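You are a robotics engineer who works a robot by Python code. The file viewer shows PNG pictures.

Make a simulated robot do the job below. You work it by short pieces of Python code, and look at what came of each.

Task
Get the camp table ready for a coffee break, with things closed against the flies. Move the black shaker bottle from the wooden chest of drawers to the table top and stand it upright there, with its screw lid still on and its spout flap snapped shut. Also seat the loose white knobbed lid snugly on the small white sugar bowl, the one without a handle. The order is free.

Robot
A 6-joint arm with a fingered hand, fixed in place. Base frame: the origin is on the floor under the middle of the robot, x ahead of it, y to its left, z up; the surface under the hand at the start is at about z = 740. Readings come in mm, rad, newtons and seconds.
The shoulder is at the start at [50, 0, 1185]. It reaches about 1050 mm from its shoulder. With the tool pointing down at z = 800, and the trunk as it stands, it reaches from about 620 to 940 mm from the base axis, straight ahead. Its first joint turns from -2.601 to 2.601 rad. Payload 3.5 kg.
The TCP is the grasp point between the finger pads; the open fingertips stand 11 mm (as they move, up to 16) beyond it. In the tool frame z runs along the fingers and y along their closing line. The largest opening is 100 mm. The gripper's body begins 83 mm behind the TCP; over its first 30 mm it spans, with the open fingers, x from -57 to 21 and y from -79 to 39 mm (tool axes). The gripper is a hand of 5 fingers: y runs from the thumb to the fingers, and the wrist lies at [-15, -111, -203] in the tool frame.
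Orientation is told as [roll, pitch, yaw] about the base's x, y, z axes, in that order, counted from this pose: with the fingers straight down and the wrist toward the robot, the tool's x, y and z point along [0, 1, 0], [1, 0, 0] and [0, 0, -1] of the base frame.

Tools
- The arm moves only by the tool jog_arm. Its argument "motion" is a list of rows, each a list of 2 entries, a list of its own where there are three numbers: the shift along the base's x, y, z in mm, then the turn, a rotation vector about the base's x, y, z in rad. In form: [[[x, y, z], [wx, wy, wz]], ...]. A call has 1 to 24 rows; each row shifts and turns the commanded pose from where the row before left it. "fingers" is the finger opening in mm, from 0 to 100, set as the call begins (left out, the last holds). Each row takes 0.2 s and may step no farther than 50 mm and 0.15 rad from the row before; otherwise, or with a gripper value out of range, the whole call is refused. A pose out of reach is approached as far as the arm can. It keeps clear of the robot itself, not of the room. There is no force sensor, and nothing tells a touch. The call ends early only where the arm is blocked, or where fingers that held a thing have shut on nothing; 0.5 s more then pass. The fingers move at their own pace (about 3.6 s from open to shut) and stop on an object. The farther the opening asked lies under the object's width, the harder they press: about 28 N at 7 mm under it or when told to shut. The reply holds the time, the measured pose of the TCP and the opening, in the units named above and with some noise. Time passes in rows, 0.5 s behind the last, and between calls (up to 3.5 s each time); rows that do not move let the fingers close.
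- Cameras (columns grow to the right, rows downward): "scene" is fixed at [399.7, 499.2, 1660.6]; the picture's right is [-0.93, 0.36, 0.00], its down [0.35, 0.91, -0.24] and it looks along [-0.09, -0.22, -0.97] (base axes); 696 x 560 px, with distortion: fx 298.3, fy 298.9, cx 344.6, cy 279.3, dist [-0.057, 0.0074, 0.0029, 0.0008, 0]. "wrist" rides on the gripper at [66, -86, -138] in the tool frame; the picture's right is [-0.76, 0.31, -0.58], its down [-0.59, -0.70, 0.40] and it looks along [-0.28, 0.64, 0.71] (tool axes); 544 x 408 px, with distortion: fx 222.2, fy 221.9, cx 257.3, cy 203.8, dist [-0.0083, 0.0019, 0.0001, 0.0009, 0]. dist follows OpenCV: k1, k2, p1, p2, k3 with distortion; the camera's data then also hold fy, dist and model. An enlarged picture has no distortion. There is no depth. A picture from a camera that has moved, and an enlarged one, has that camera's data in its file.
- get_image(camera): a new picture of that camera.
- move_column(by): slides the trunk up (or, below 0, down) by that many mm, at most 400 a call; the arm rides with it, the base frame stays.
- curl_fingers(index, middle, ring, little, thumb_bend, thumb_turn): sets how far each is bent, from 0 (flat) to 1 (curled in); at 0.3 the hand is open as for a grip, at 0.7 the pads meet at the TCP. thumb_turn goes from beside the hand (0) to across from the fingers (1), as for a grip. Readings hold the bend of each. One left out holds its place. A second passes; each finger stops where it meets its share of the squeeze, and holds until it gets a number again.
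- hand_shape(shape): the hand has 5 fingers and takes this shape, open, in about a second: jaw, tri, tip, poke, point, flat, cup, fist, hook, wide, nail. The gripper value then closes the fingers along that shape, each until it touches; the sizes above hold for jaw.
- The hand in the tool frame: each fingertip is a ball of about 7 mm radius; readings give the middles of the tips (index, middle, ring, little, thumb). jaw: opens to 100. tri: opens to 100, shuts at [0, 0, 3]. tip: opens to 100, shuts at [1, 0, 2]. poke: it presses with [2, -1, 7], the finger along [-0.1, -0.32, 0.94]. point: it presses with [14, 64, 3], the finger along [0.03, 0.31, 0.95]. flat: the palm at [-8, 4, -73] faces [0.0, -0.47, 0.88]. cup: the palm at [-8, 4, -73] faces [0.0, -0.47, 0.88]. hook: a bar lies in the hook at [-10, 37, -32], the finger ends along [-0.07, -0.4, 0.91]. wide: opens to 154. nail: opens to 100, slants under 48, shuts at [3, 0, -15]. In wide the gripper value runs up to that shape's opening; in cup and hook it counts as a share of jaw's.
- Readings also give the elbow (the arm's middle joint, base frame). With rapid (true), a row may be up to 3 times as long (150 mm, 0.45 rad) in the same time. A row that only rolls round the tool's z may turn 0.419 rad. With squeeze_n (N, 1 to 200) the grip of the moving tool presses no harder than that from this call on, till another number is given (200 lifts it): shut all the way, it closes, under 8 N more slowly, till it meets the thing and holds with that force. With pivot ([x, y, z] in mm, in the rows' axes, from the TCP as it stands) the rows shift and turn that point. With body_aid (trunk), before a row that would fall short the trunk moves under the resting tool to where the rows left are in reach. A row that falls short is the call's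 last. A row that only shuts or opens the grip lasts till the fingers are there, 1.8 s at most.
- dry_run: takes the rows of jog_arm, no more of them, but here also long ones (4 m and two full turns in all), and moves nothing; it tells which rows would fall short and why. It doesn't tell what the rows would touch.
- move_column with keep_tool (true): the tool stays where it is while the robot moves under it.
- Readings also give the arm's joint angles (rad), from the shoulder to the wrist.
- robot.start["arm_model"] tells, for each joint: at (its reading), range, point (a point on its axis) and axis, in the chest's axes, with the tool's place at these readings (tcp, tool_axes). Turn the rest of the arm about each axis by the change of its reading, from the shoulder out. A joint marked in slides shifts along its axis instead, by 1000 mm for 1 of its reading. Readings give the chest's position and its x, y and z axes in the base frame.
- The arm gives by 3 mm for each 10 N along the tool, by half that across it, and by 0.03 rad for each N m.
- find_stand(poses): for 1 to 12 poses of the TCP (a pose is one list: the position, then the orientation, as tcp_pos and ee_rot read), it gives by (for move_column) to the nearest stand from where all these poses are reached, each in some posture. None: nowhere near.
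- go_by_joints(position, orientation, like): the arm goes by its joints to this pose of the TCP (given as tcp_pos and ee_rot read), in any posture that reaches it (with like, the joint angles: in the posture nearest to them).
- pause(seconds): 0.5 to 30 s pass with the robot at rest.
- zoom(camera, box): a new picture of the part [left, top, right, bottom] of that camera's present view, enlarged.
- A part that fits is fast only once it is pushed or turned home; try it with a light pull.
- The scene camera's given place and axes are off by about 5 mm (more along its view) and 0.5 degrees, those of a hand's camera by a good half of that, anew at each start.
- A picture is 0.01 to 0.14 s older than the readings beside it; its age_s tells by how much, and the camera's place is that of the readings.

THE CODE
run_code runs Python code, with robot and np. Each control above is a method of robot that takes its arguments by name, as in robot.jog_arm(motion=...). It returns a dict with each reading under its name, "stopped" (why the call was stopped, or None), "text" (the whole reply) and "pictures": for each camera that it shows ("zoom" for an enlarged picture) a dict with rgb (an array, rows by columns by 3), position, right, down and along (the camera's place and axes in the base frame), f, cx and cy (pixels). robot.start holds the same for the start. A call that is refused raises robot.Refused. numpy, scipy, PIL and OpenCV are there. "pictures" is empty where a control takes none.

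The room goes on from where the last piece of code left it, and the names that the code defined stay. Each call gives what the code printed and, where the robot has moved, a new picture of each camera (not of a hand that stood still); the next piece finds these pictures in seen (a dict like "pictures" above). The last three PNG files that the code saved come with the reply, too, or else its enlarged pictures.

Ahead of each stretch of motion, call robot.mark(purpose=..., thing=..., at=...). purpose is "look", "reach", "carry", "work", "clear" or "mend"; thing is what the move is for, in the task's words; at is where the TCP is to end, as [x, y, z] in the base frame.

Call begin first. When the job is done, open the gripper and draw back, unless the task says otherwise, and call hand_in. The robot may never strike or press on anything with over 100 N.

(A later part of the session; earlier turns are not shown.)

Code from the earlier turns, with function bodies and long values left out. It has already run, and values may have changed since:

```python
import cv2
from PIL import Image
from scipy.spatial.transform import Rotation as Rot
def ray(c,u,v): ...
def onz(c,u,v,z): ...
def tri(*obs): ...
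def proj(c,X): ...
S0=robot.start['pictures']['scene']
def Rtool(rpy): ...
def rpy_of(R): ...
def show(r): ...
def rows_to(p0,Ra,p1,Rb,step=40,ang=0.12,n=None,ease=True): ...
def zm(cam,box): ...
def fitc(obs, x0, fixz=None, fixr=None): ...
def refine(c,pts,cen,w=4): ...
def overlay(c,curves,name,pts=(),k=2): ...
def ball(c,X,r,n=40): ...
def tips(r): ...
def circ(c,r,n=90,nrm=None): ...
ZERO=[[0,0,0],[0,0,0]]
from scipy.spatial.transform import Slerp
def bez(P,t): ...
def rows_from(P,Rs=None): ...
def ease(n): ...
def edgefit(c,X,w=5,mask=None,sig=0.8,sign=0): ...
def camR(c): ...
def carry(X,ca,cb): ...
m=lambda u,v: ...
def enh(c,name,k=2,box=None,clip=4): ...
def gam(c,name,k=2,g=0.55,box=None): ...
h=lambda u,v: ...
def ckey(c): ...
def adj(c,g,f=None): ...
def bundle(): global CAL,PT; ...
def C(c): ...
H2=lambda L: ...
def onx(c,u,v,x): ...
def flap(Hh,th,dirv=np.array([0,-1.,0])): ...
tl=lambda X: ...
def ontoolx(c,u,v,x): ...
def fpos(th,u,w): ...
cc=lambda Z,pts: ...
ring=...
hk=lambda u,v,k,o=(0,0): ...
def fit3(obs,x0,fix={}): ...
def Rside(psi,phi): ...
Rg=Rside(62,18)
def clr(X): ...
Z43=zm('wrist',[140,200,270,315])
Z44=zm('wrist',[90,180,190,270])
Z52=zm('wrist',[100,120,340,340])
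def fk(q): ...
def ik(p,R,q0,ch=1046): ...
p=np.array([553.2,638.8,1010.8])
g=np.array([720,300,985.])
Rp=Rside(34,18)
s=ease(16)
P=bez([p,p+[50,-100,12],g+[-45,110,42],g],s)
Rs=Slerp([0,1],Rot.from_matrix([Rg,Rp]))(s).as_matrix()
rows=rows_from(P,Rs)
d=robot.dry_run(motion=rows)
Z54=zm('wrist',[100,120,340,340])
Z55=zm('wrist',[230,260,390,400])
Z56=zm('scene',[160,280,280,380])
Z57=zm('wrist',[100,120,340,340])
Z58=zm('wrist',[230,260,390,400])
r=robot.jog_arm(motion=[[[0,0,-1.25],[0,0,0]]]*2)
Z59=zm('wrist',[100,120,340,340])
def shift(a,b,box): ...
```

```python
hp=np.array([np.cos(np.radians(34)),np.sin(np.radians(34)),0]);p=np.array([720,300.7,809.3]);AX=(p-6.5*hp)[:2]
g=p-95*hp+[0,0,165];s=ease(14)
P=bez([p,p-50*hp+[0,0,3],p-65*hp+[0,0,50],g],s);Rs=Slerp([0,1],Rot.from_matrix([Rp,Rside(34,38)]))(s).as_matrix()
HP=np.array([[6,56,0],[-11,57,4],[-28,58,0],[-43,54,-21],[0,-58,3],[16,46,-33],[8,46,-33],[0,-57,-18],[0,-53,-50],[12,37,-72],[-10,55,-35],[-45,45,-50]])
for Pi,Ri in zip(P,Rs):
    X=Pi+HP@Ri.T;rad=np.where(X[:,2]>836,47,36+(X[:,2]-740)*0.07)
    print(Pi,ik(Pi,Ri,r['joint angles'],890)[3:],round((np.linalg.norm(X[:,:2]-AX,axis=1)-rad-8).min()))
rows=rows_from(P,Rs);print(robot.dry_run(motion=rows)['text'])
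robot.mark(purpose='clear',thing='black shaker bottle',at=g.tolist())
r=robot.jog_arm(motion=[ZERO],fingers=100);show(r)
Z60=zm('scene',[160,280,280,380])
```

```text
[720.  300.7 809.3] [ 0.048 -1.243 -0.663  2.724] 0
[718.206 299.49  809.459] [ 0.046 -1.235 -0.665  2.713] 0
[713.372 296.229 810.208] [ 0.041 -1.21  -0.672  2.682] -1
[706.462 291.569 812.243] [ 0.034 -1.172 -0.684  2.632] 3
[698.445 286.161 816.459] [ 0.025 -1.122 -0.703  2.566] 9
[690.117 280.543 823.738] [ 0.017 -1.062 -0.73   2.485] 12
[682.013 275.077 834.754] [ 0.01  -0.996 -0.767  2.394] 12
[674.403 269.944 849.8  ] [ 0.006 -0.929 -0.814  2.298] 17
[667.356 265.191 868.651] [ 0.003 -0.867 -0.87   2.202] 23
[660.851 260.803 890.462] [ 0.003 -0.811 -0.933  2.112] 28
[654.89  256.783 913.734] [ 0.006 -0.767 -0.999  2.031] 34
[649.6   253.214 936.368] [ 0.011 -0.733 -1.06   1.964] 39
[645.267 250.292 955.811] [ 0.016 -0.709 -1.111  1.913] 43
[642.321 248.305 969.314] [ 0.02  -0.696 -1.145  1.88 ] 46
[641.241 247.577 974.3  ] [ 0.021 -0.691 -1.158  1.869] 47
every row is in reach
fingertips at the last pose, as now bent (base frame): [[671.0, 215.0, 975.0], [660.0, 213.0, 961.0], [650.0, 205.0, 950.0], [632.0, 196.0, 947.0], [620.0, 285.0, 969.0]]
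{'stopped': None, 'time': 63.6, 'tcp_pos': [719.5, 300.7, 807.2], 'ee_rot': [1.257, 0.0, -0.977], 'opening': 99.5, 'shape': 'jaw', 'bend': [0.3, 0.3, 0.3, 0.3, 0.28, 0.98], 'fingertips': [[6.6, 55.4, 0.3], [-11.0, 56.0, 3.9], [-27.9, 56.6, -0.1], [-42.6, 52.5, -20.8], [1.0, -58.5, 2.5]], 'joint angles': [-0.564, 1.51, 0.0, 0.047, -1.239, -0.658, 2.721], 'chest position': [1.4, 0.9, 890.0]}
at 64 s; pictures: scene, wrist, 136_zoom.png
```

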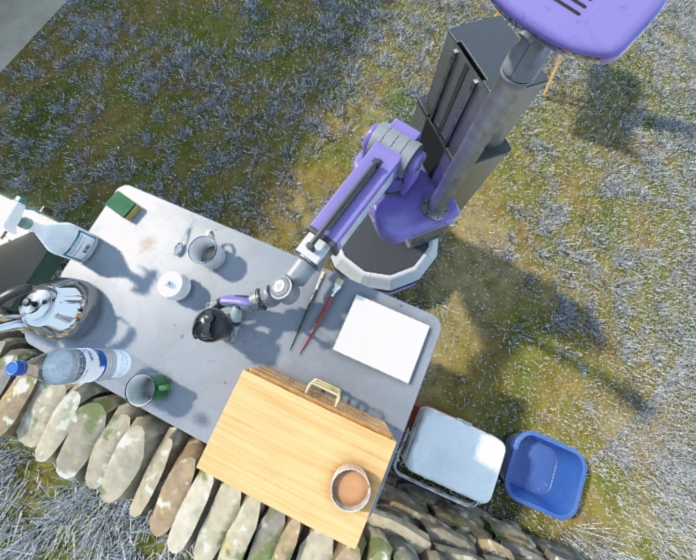

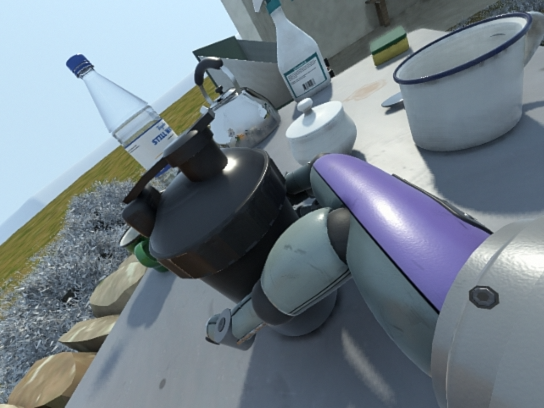

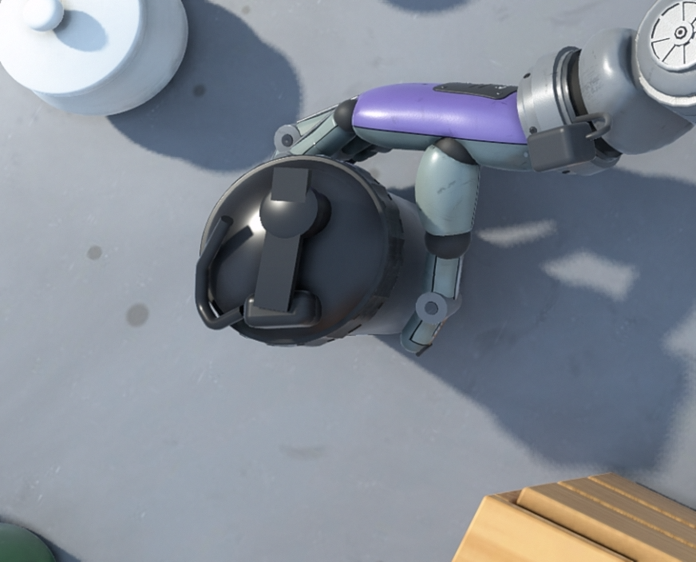

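```python
robot.mark(purpose='clear',thing='black shaker bottle',at=g.tolist())
r=robot.jog_arm(motion=rows);show(r)
Wf=robot.get_image(camera='wrist')['pictures']['wrist'];Sf=robot.get_image(camera='scene')['pictures']['scene']
u,v=proj(Wf,np.r_[AX,860])[0];print(u,v)
Z61=zm('wrist',[int(u-75),int(v-70),int(u+75),min(408,int(v+70))]);gam(Z61,'a.png',g=0.6)
Z62=zm('scene',[140,255,260,360]);gam(Z62,'b.png',g=0.9)
Image.fromarray(np.vstack([gam(S0,None,2,1,[0,170,460,560])[:640],gam(Sf,None,2,1,[0,170,460,560])])).save('c.png')
```

```text
{'stopped': None, 'time': 66.9, 'tcp_pos': [640.9, 249.3, 971.6], 'ee_rot': [0.914, -0.005, -0.977], 'opening': 99.9, 'shape': 'jaw', 'bend': [0.3, 0.3, 0.3, 0.3, 0.28, 0.98], 'fingertips': [[6.6, 55.4, 0.3], [-11.0, 56.0, 3.9], [-27.9, 56.6, -0.1], [-42.6, 52.5, -20.8], [1.0, -58.5, 2.5]], 'joint angles': [-0.564, 1.974, 0.0, 0.017, -0.695, -1.154, 1.873], 'chest position': [1.3, 0.8, 890.0]}
212.66848718426698 289.33678689715225
at 67 s; pictures: scene, wrist, a.png, b.png, c.png
```

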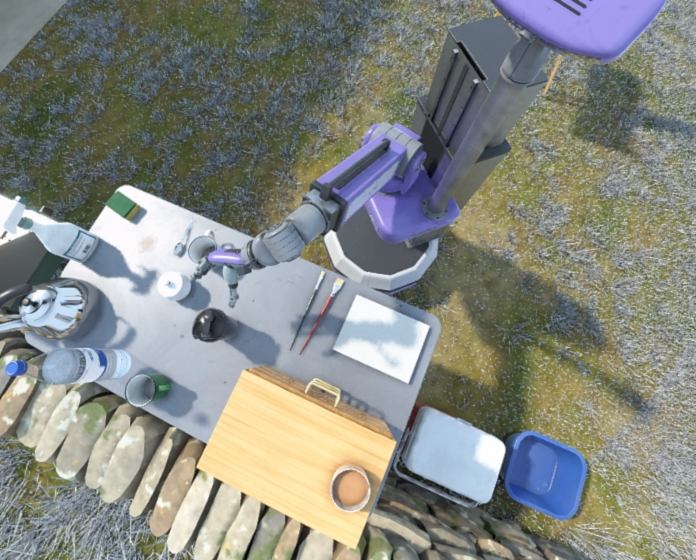

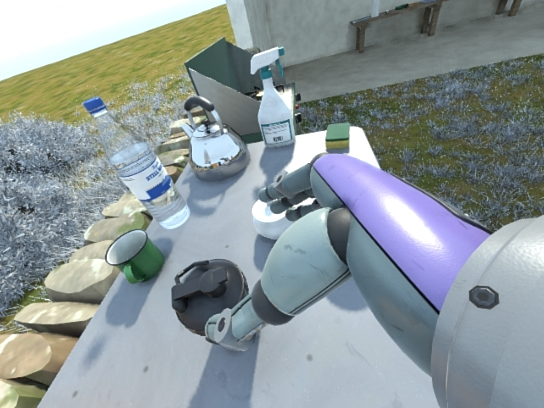

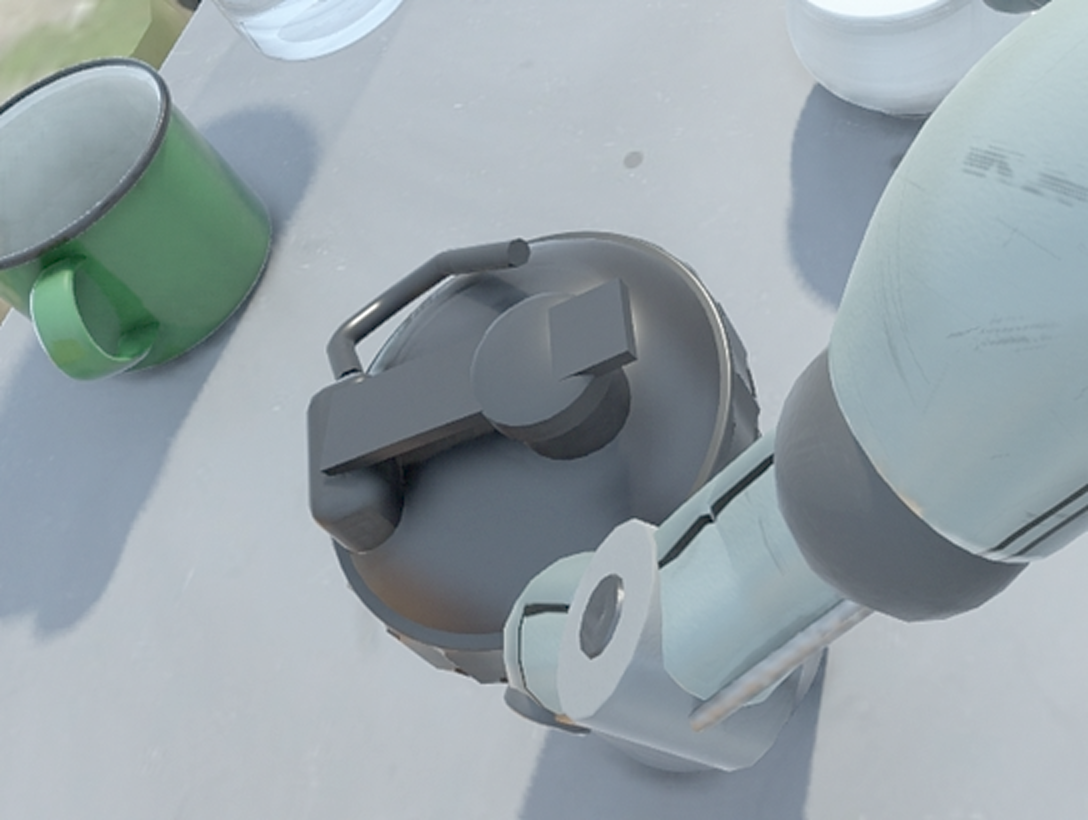

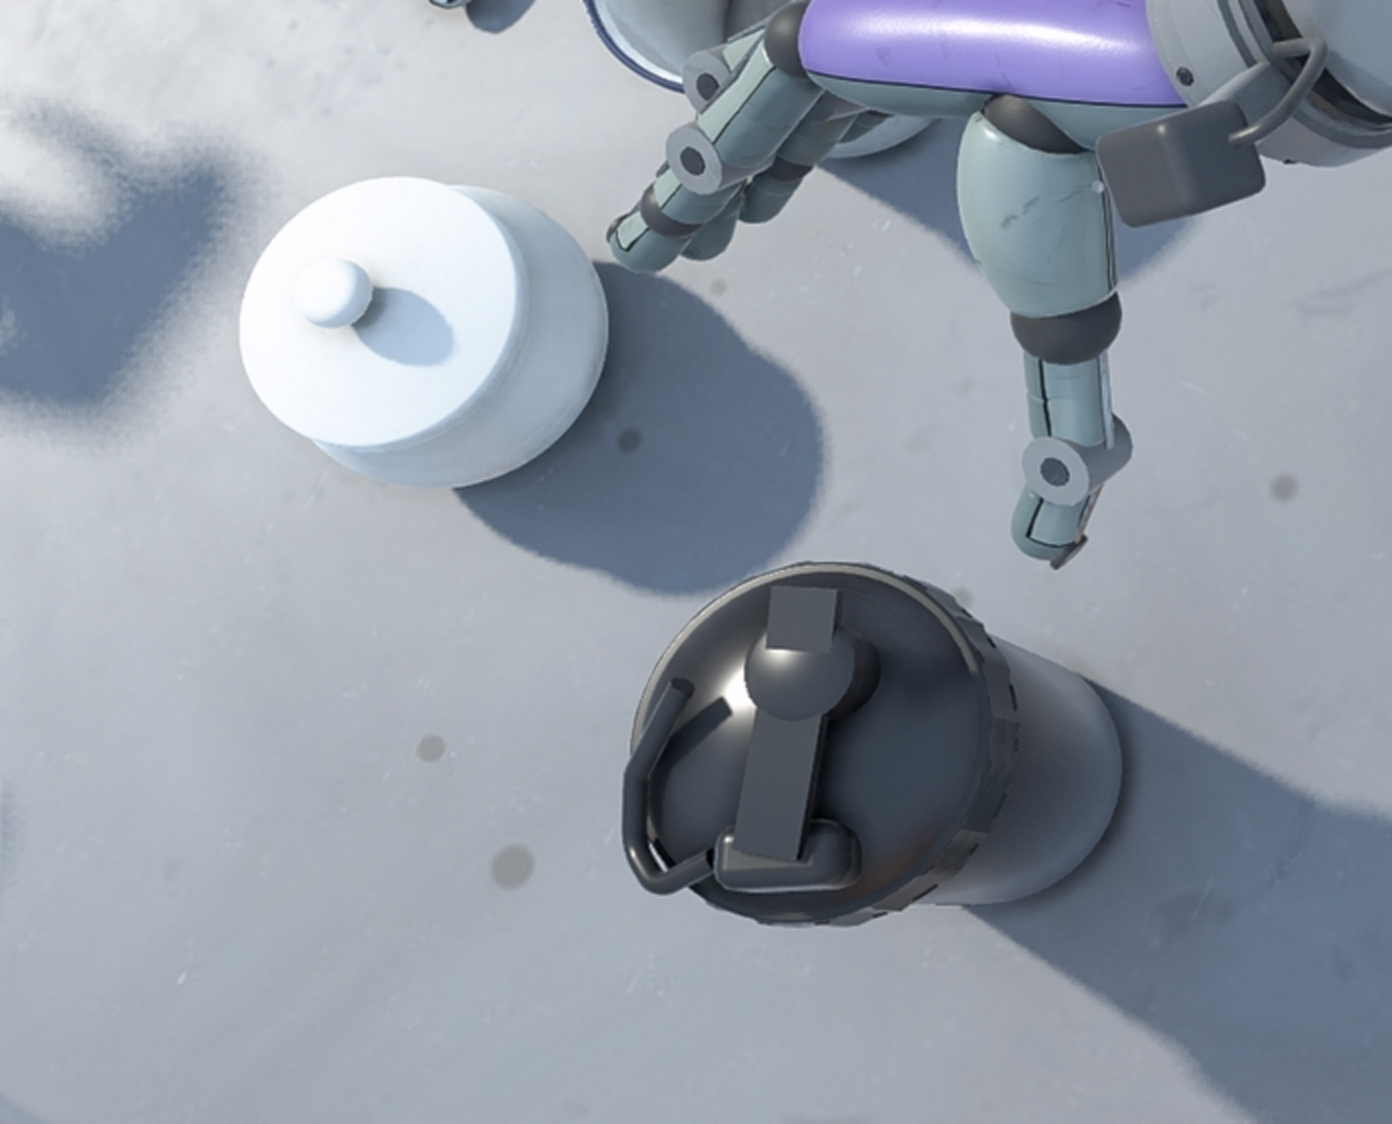

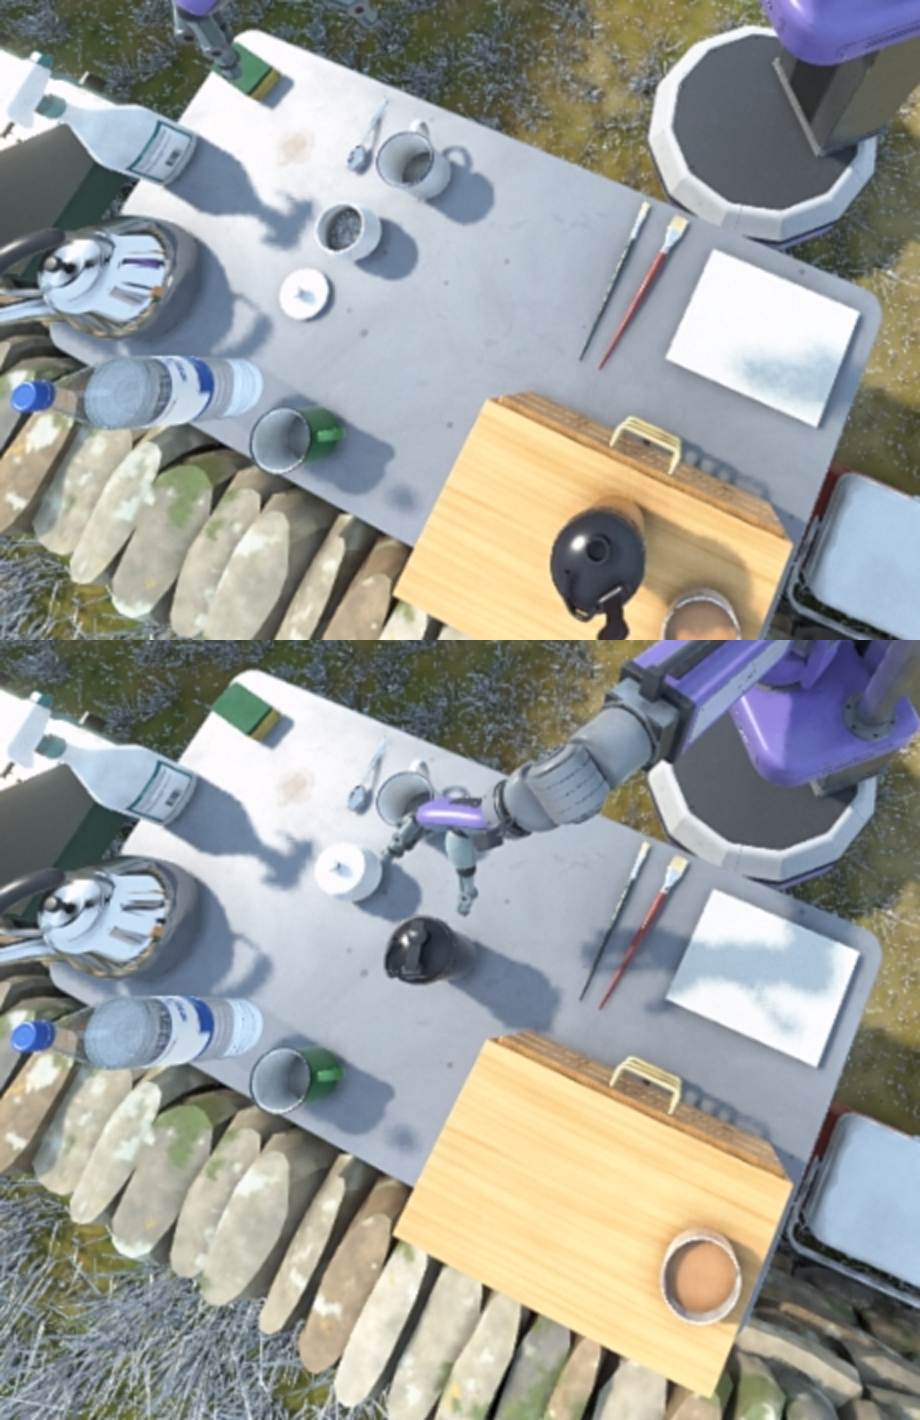

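```python
c44=C(Z44)
top=[hk(u,v,2.5) for u,v in [(450,420),(449,450),(462,457),(500,437),(550,400),(600,360),(640,322),(668,292)]]
bot=[hk(u,v,2.5) for u,v in [(530,515),(570,503),(620,472),(670,431),(700,407),(760,345),(800,288),(815,252)]]
top43=H2([(600,405),(608,365),(635,336),(675,326),(720,340),(760,376),(785,425),(788,470),(612,455),(640,494)])
for pts in (top,bot): print(fit3([(c44,pts)],[539.8,620.2,1066,13.4,0,1],{3:13.4,5:1}))
print(fit3([(C(Z43),top43)],[539.8,619,1070,13.4,0,1],{3:13.4,5:1}))
print('spout top in this frame',PT['spout']+np.array([549.5,636.15,1037.15])-ring[0][:3])
print(fit3([(c44,bot)],[539.9,620.2,1066,13.4,0,1],{0:539.9,5:1}),fit3([(c44,top)],[539.9,620.2,1071,13.4,0,1],{0:539.9,3:13.4,5:1}))
```

```text
(array([ 584.461,  660.41 , 1061.889,   13.4  ,   -3.479,    1.   ]), np.float64(1.0083259432782996))
(array([ 542.014,  622.338, 1064.967,   13.4  ,   -0.288,    1.   ]), np.float64(0.4075831543841582))
(array([ 539.268,  619.244, 1069.626,   13.4  ,   -0.162,    1.   ]), np.float64(0.39352507514880397))
spout top in this frame [ 539.855  620.202 1064.457]
(array([ 539.9  ,  620.691, 1065.506,   13.227,   -0.288,    1.   ]), np.float64(0.40758315433159636)) (array([ 539.9  ,  620.643, 1072.271,   13.4  ,   -0.645,    1.   ]), np.float64(1.1267600593727667))
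at 67 s; pictures: none, as the robot has not moved
```

Request:
hand_in()

```text
Handed in.
```

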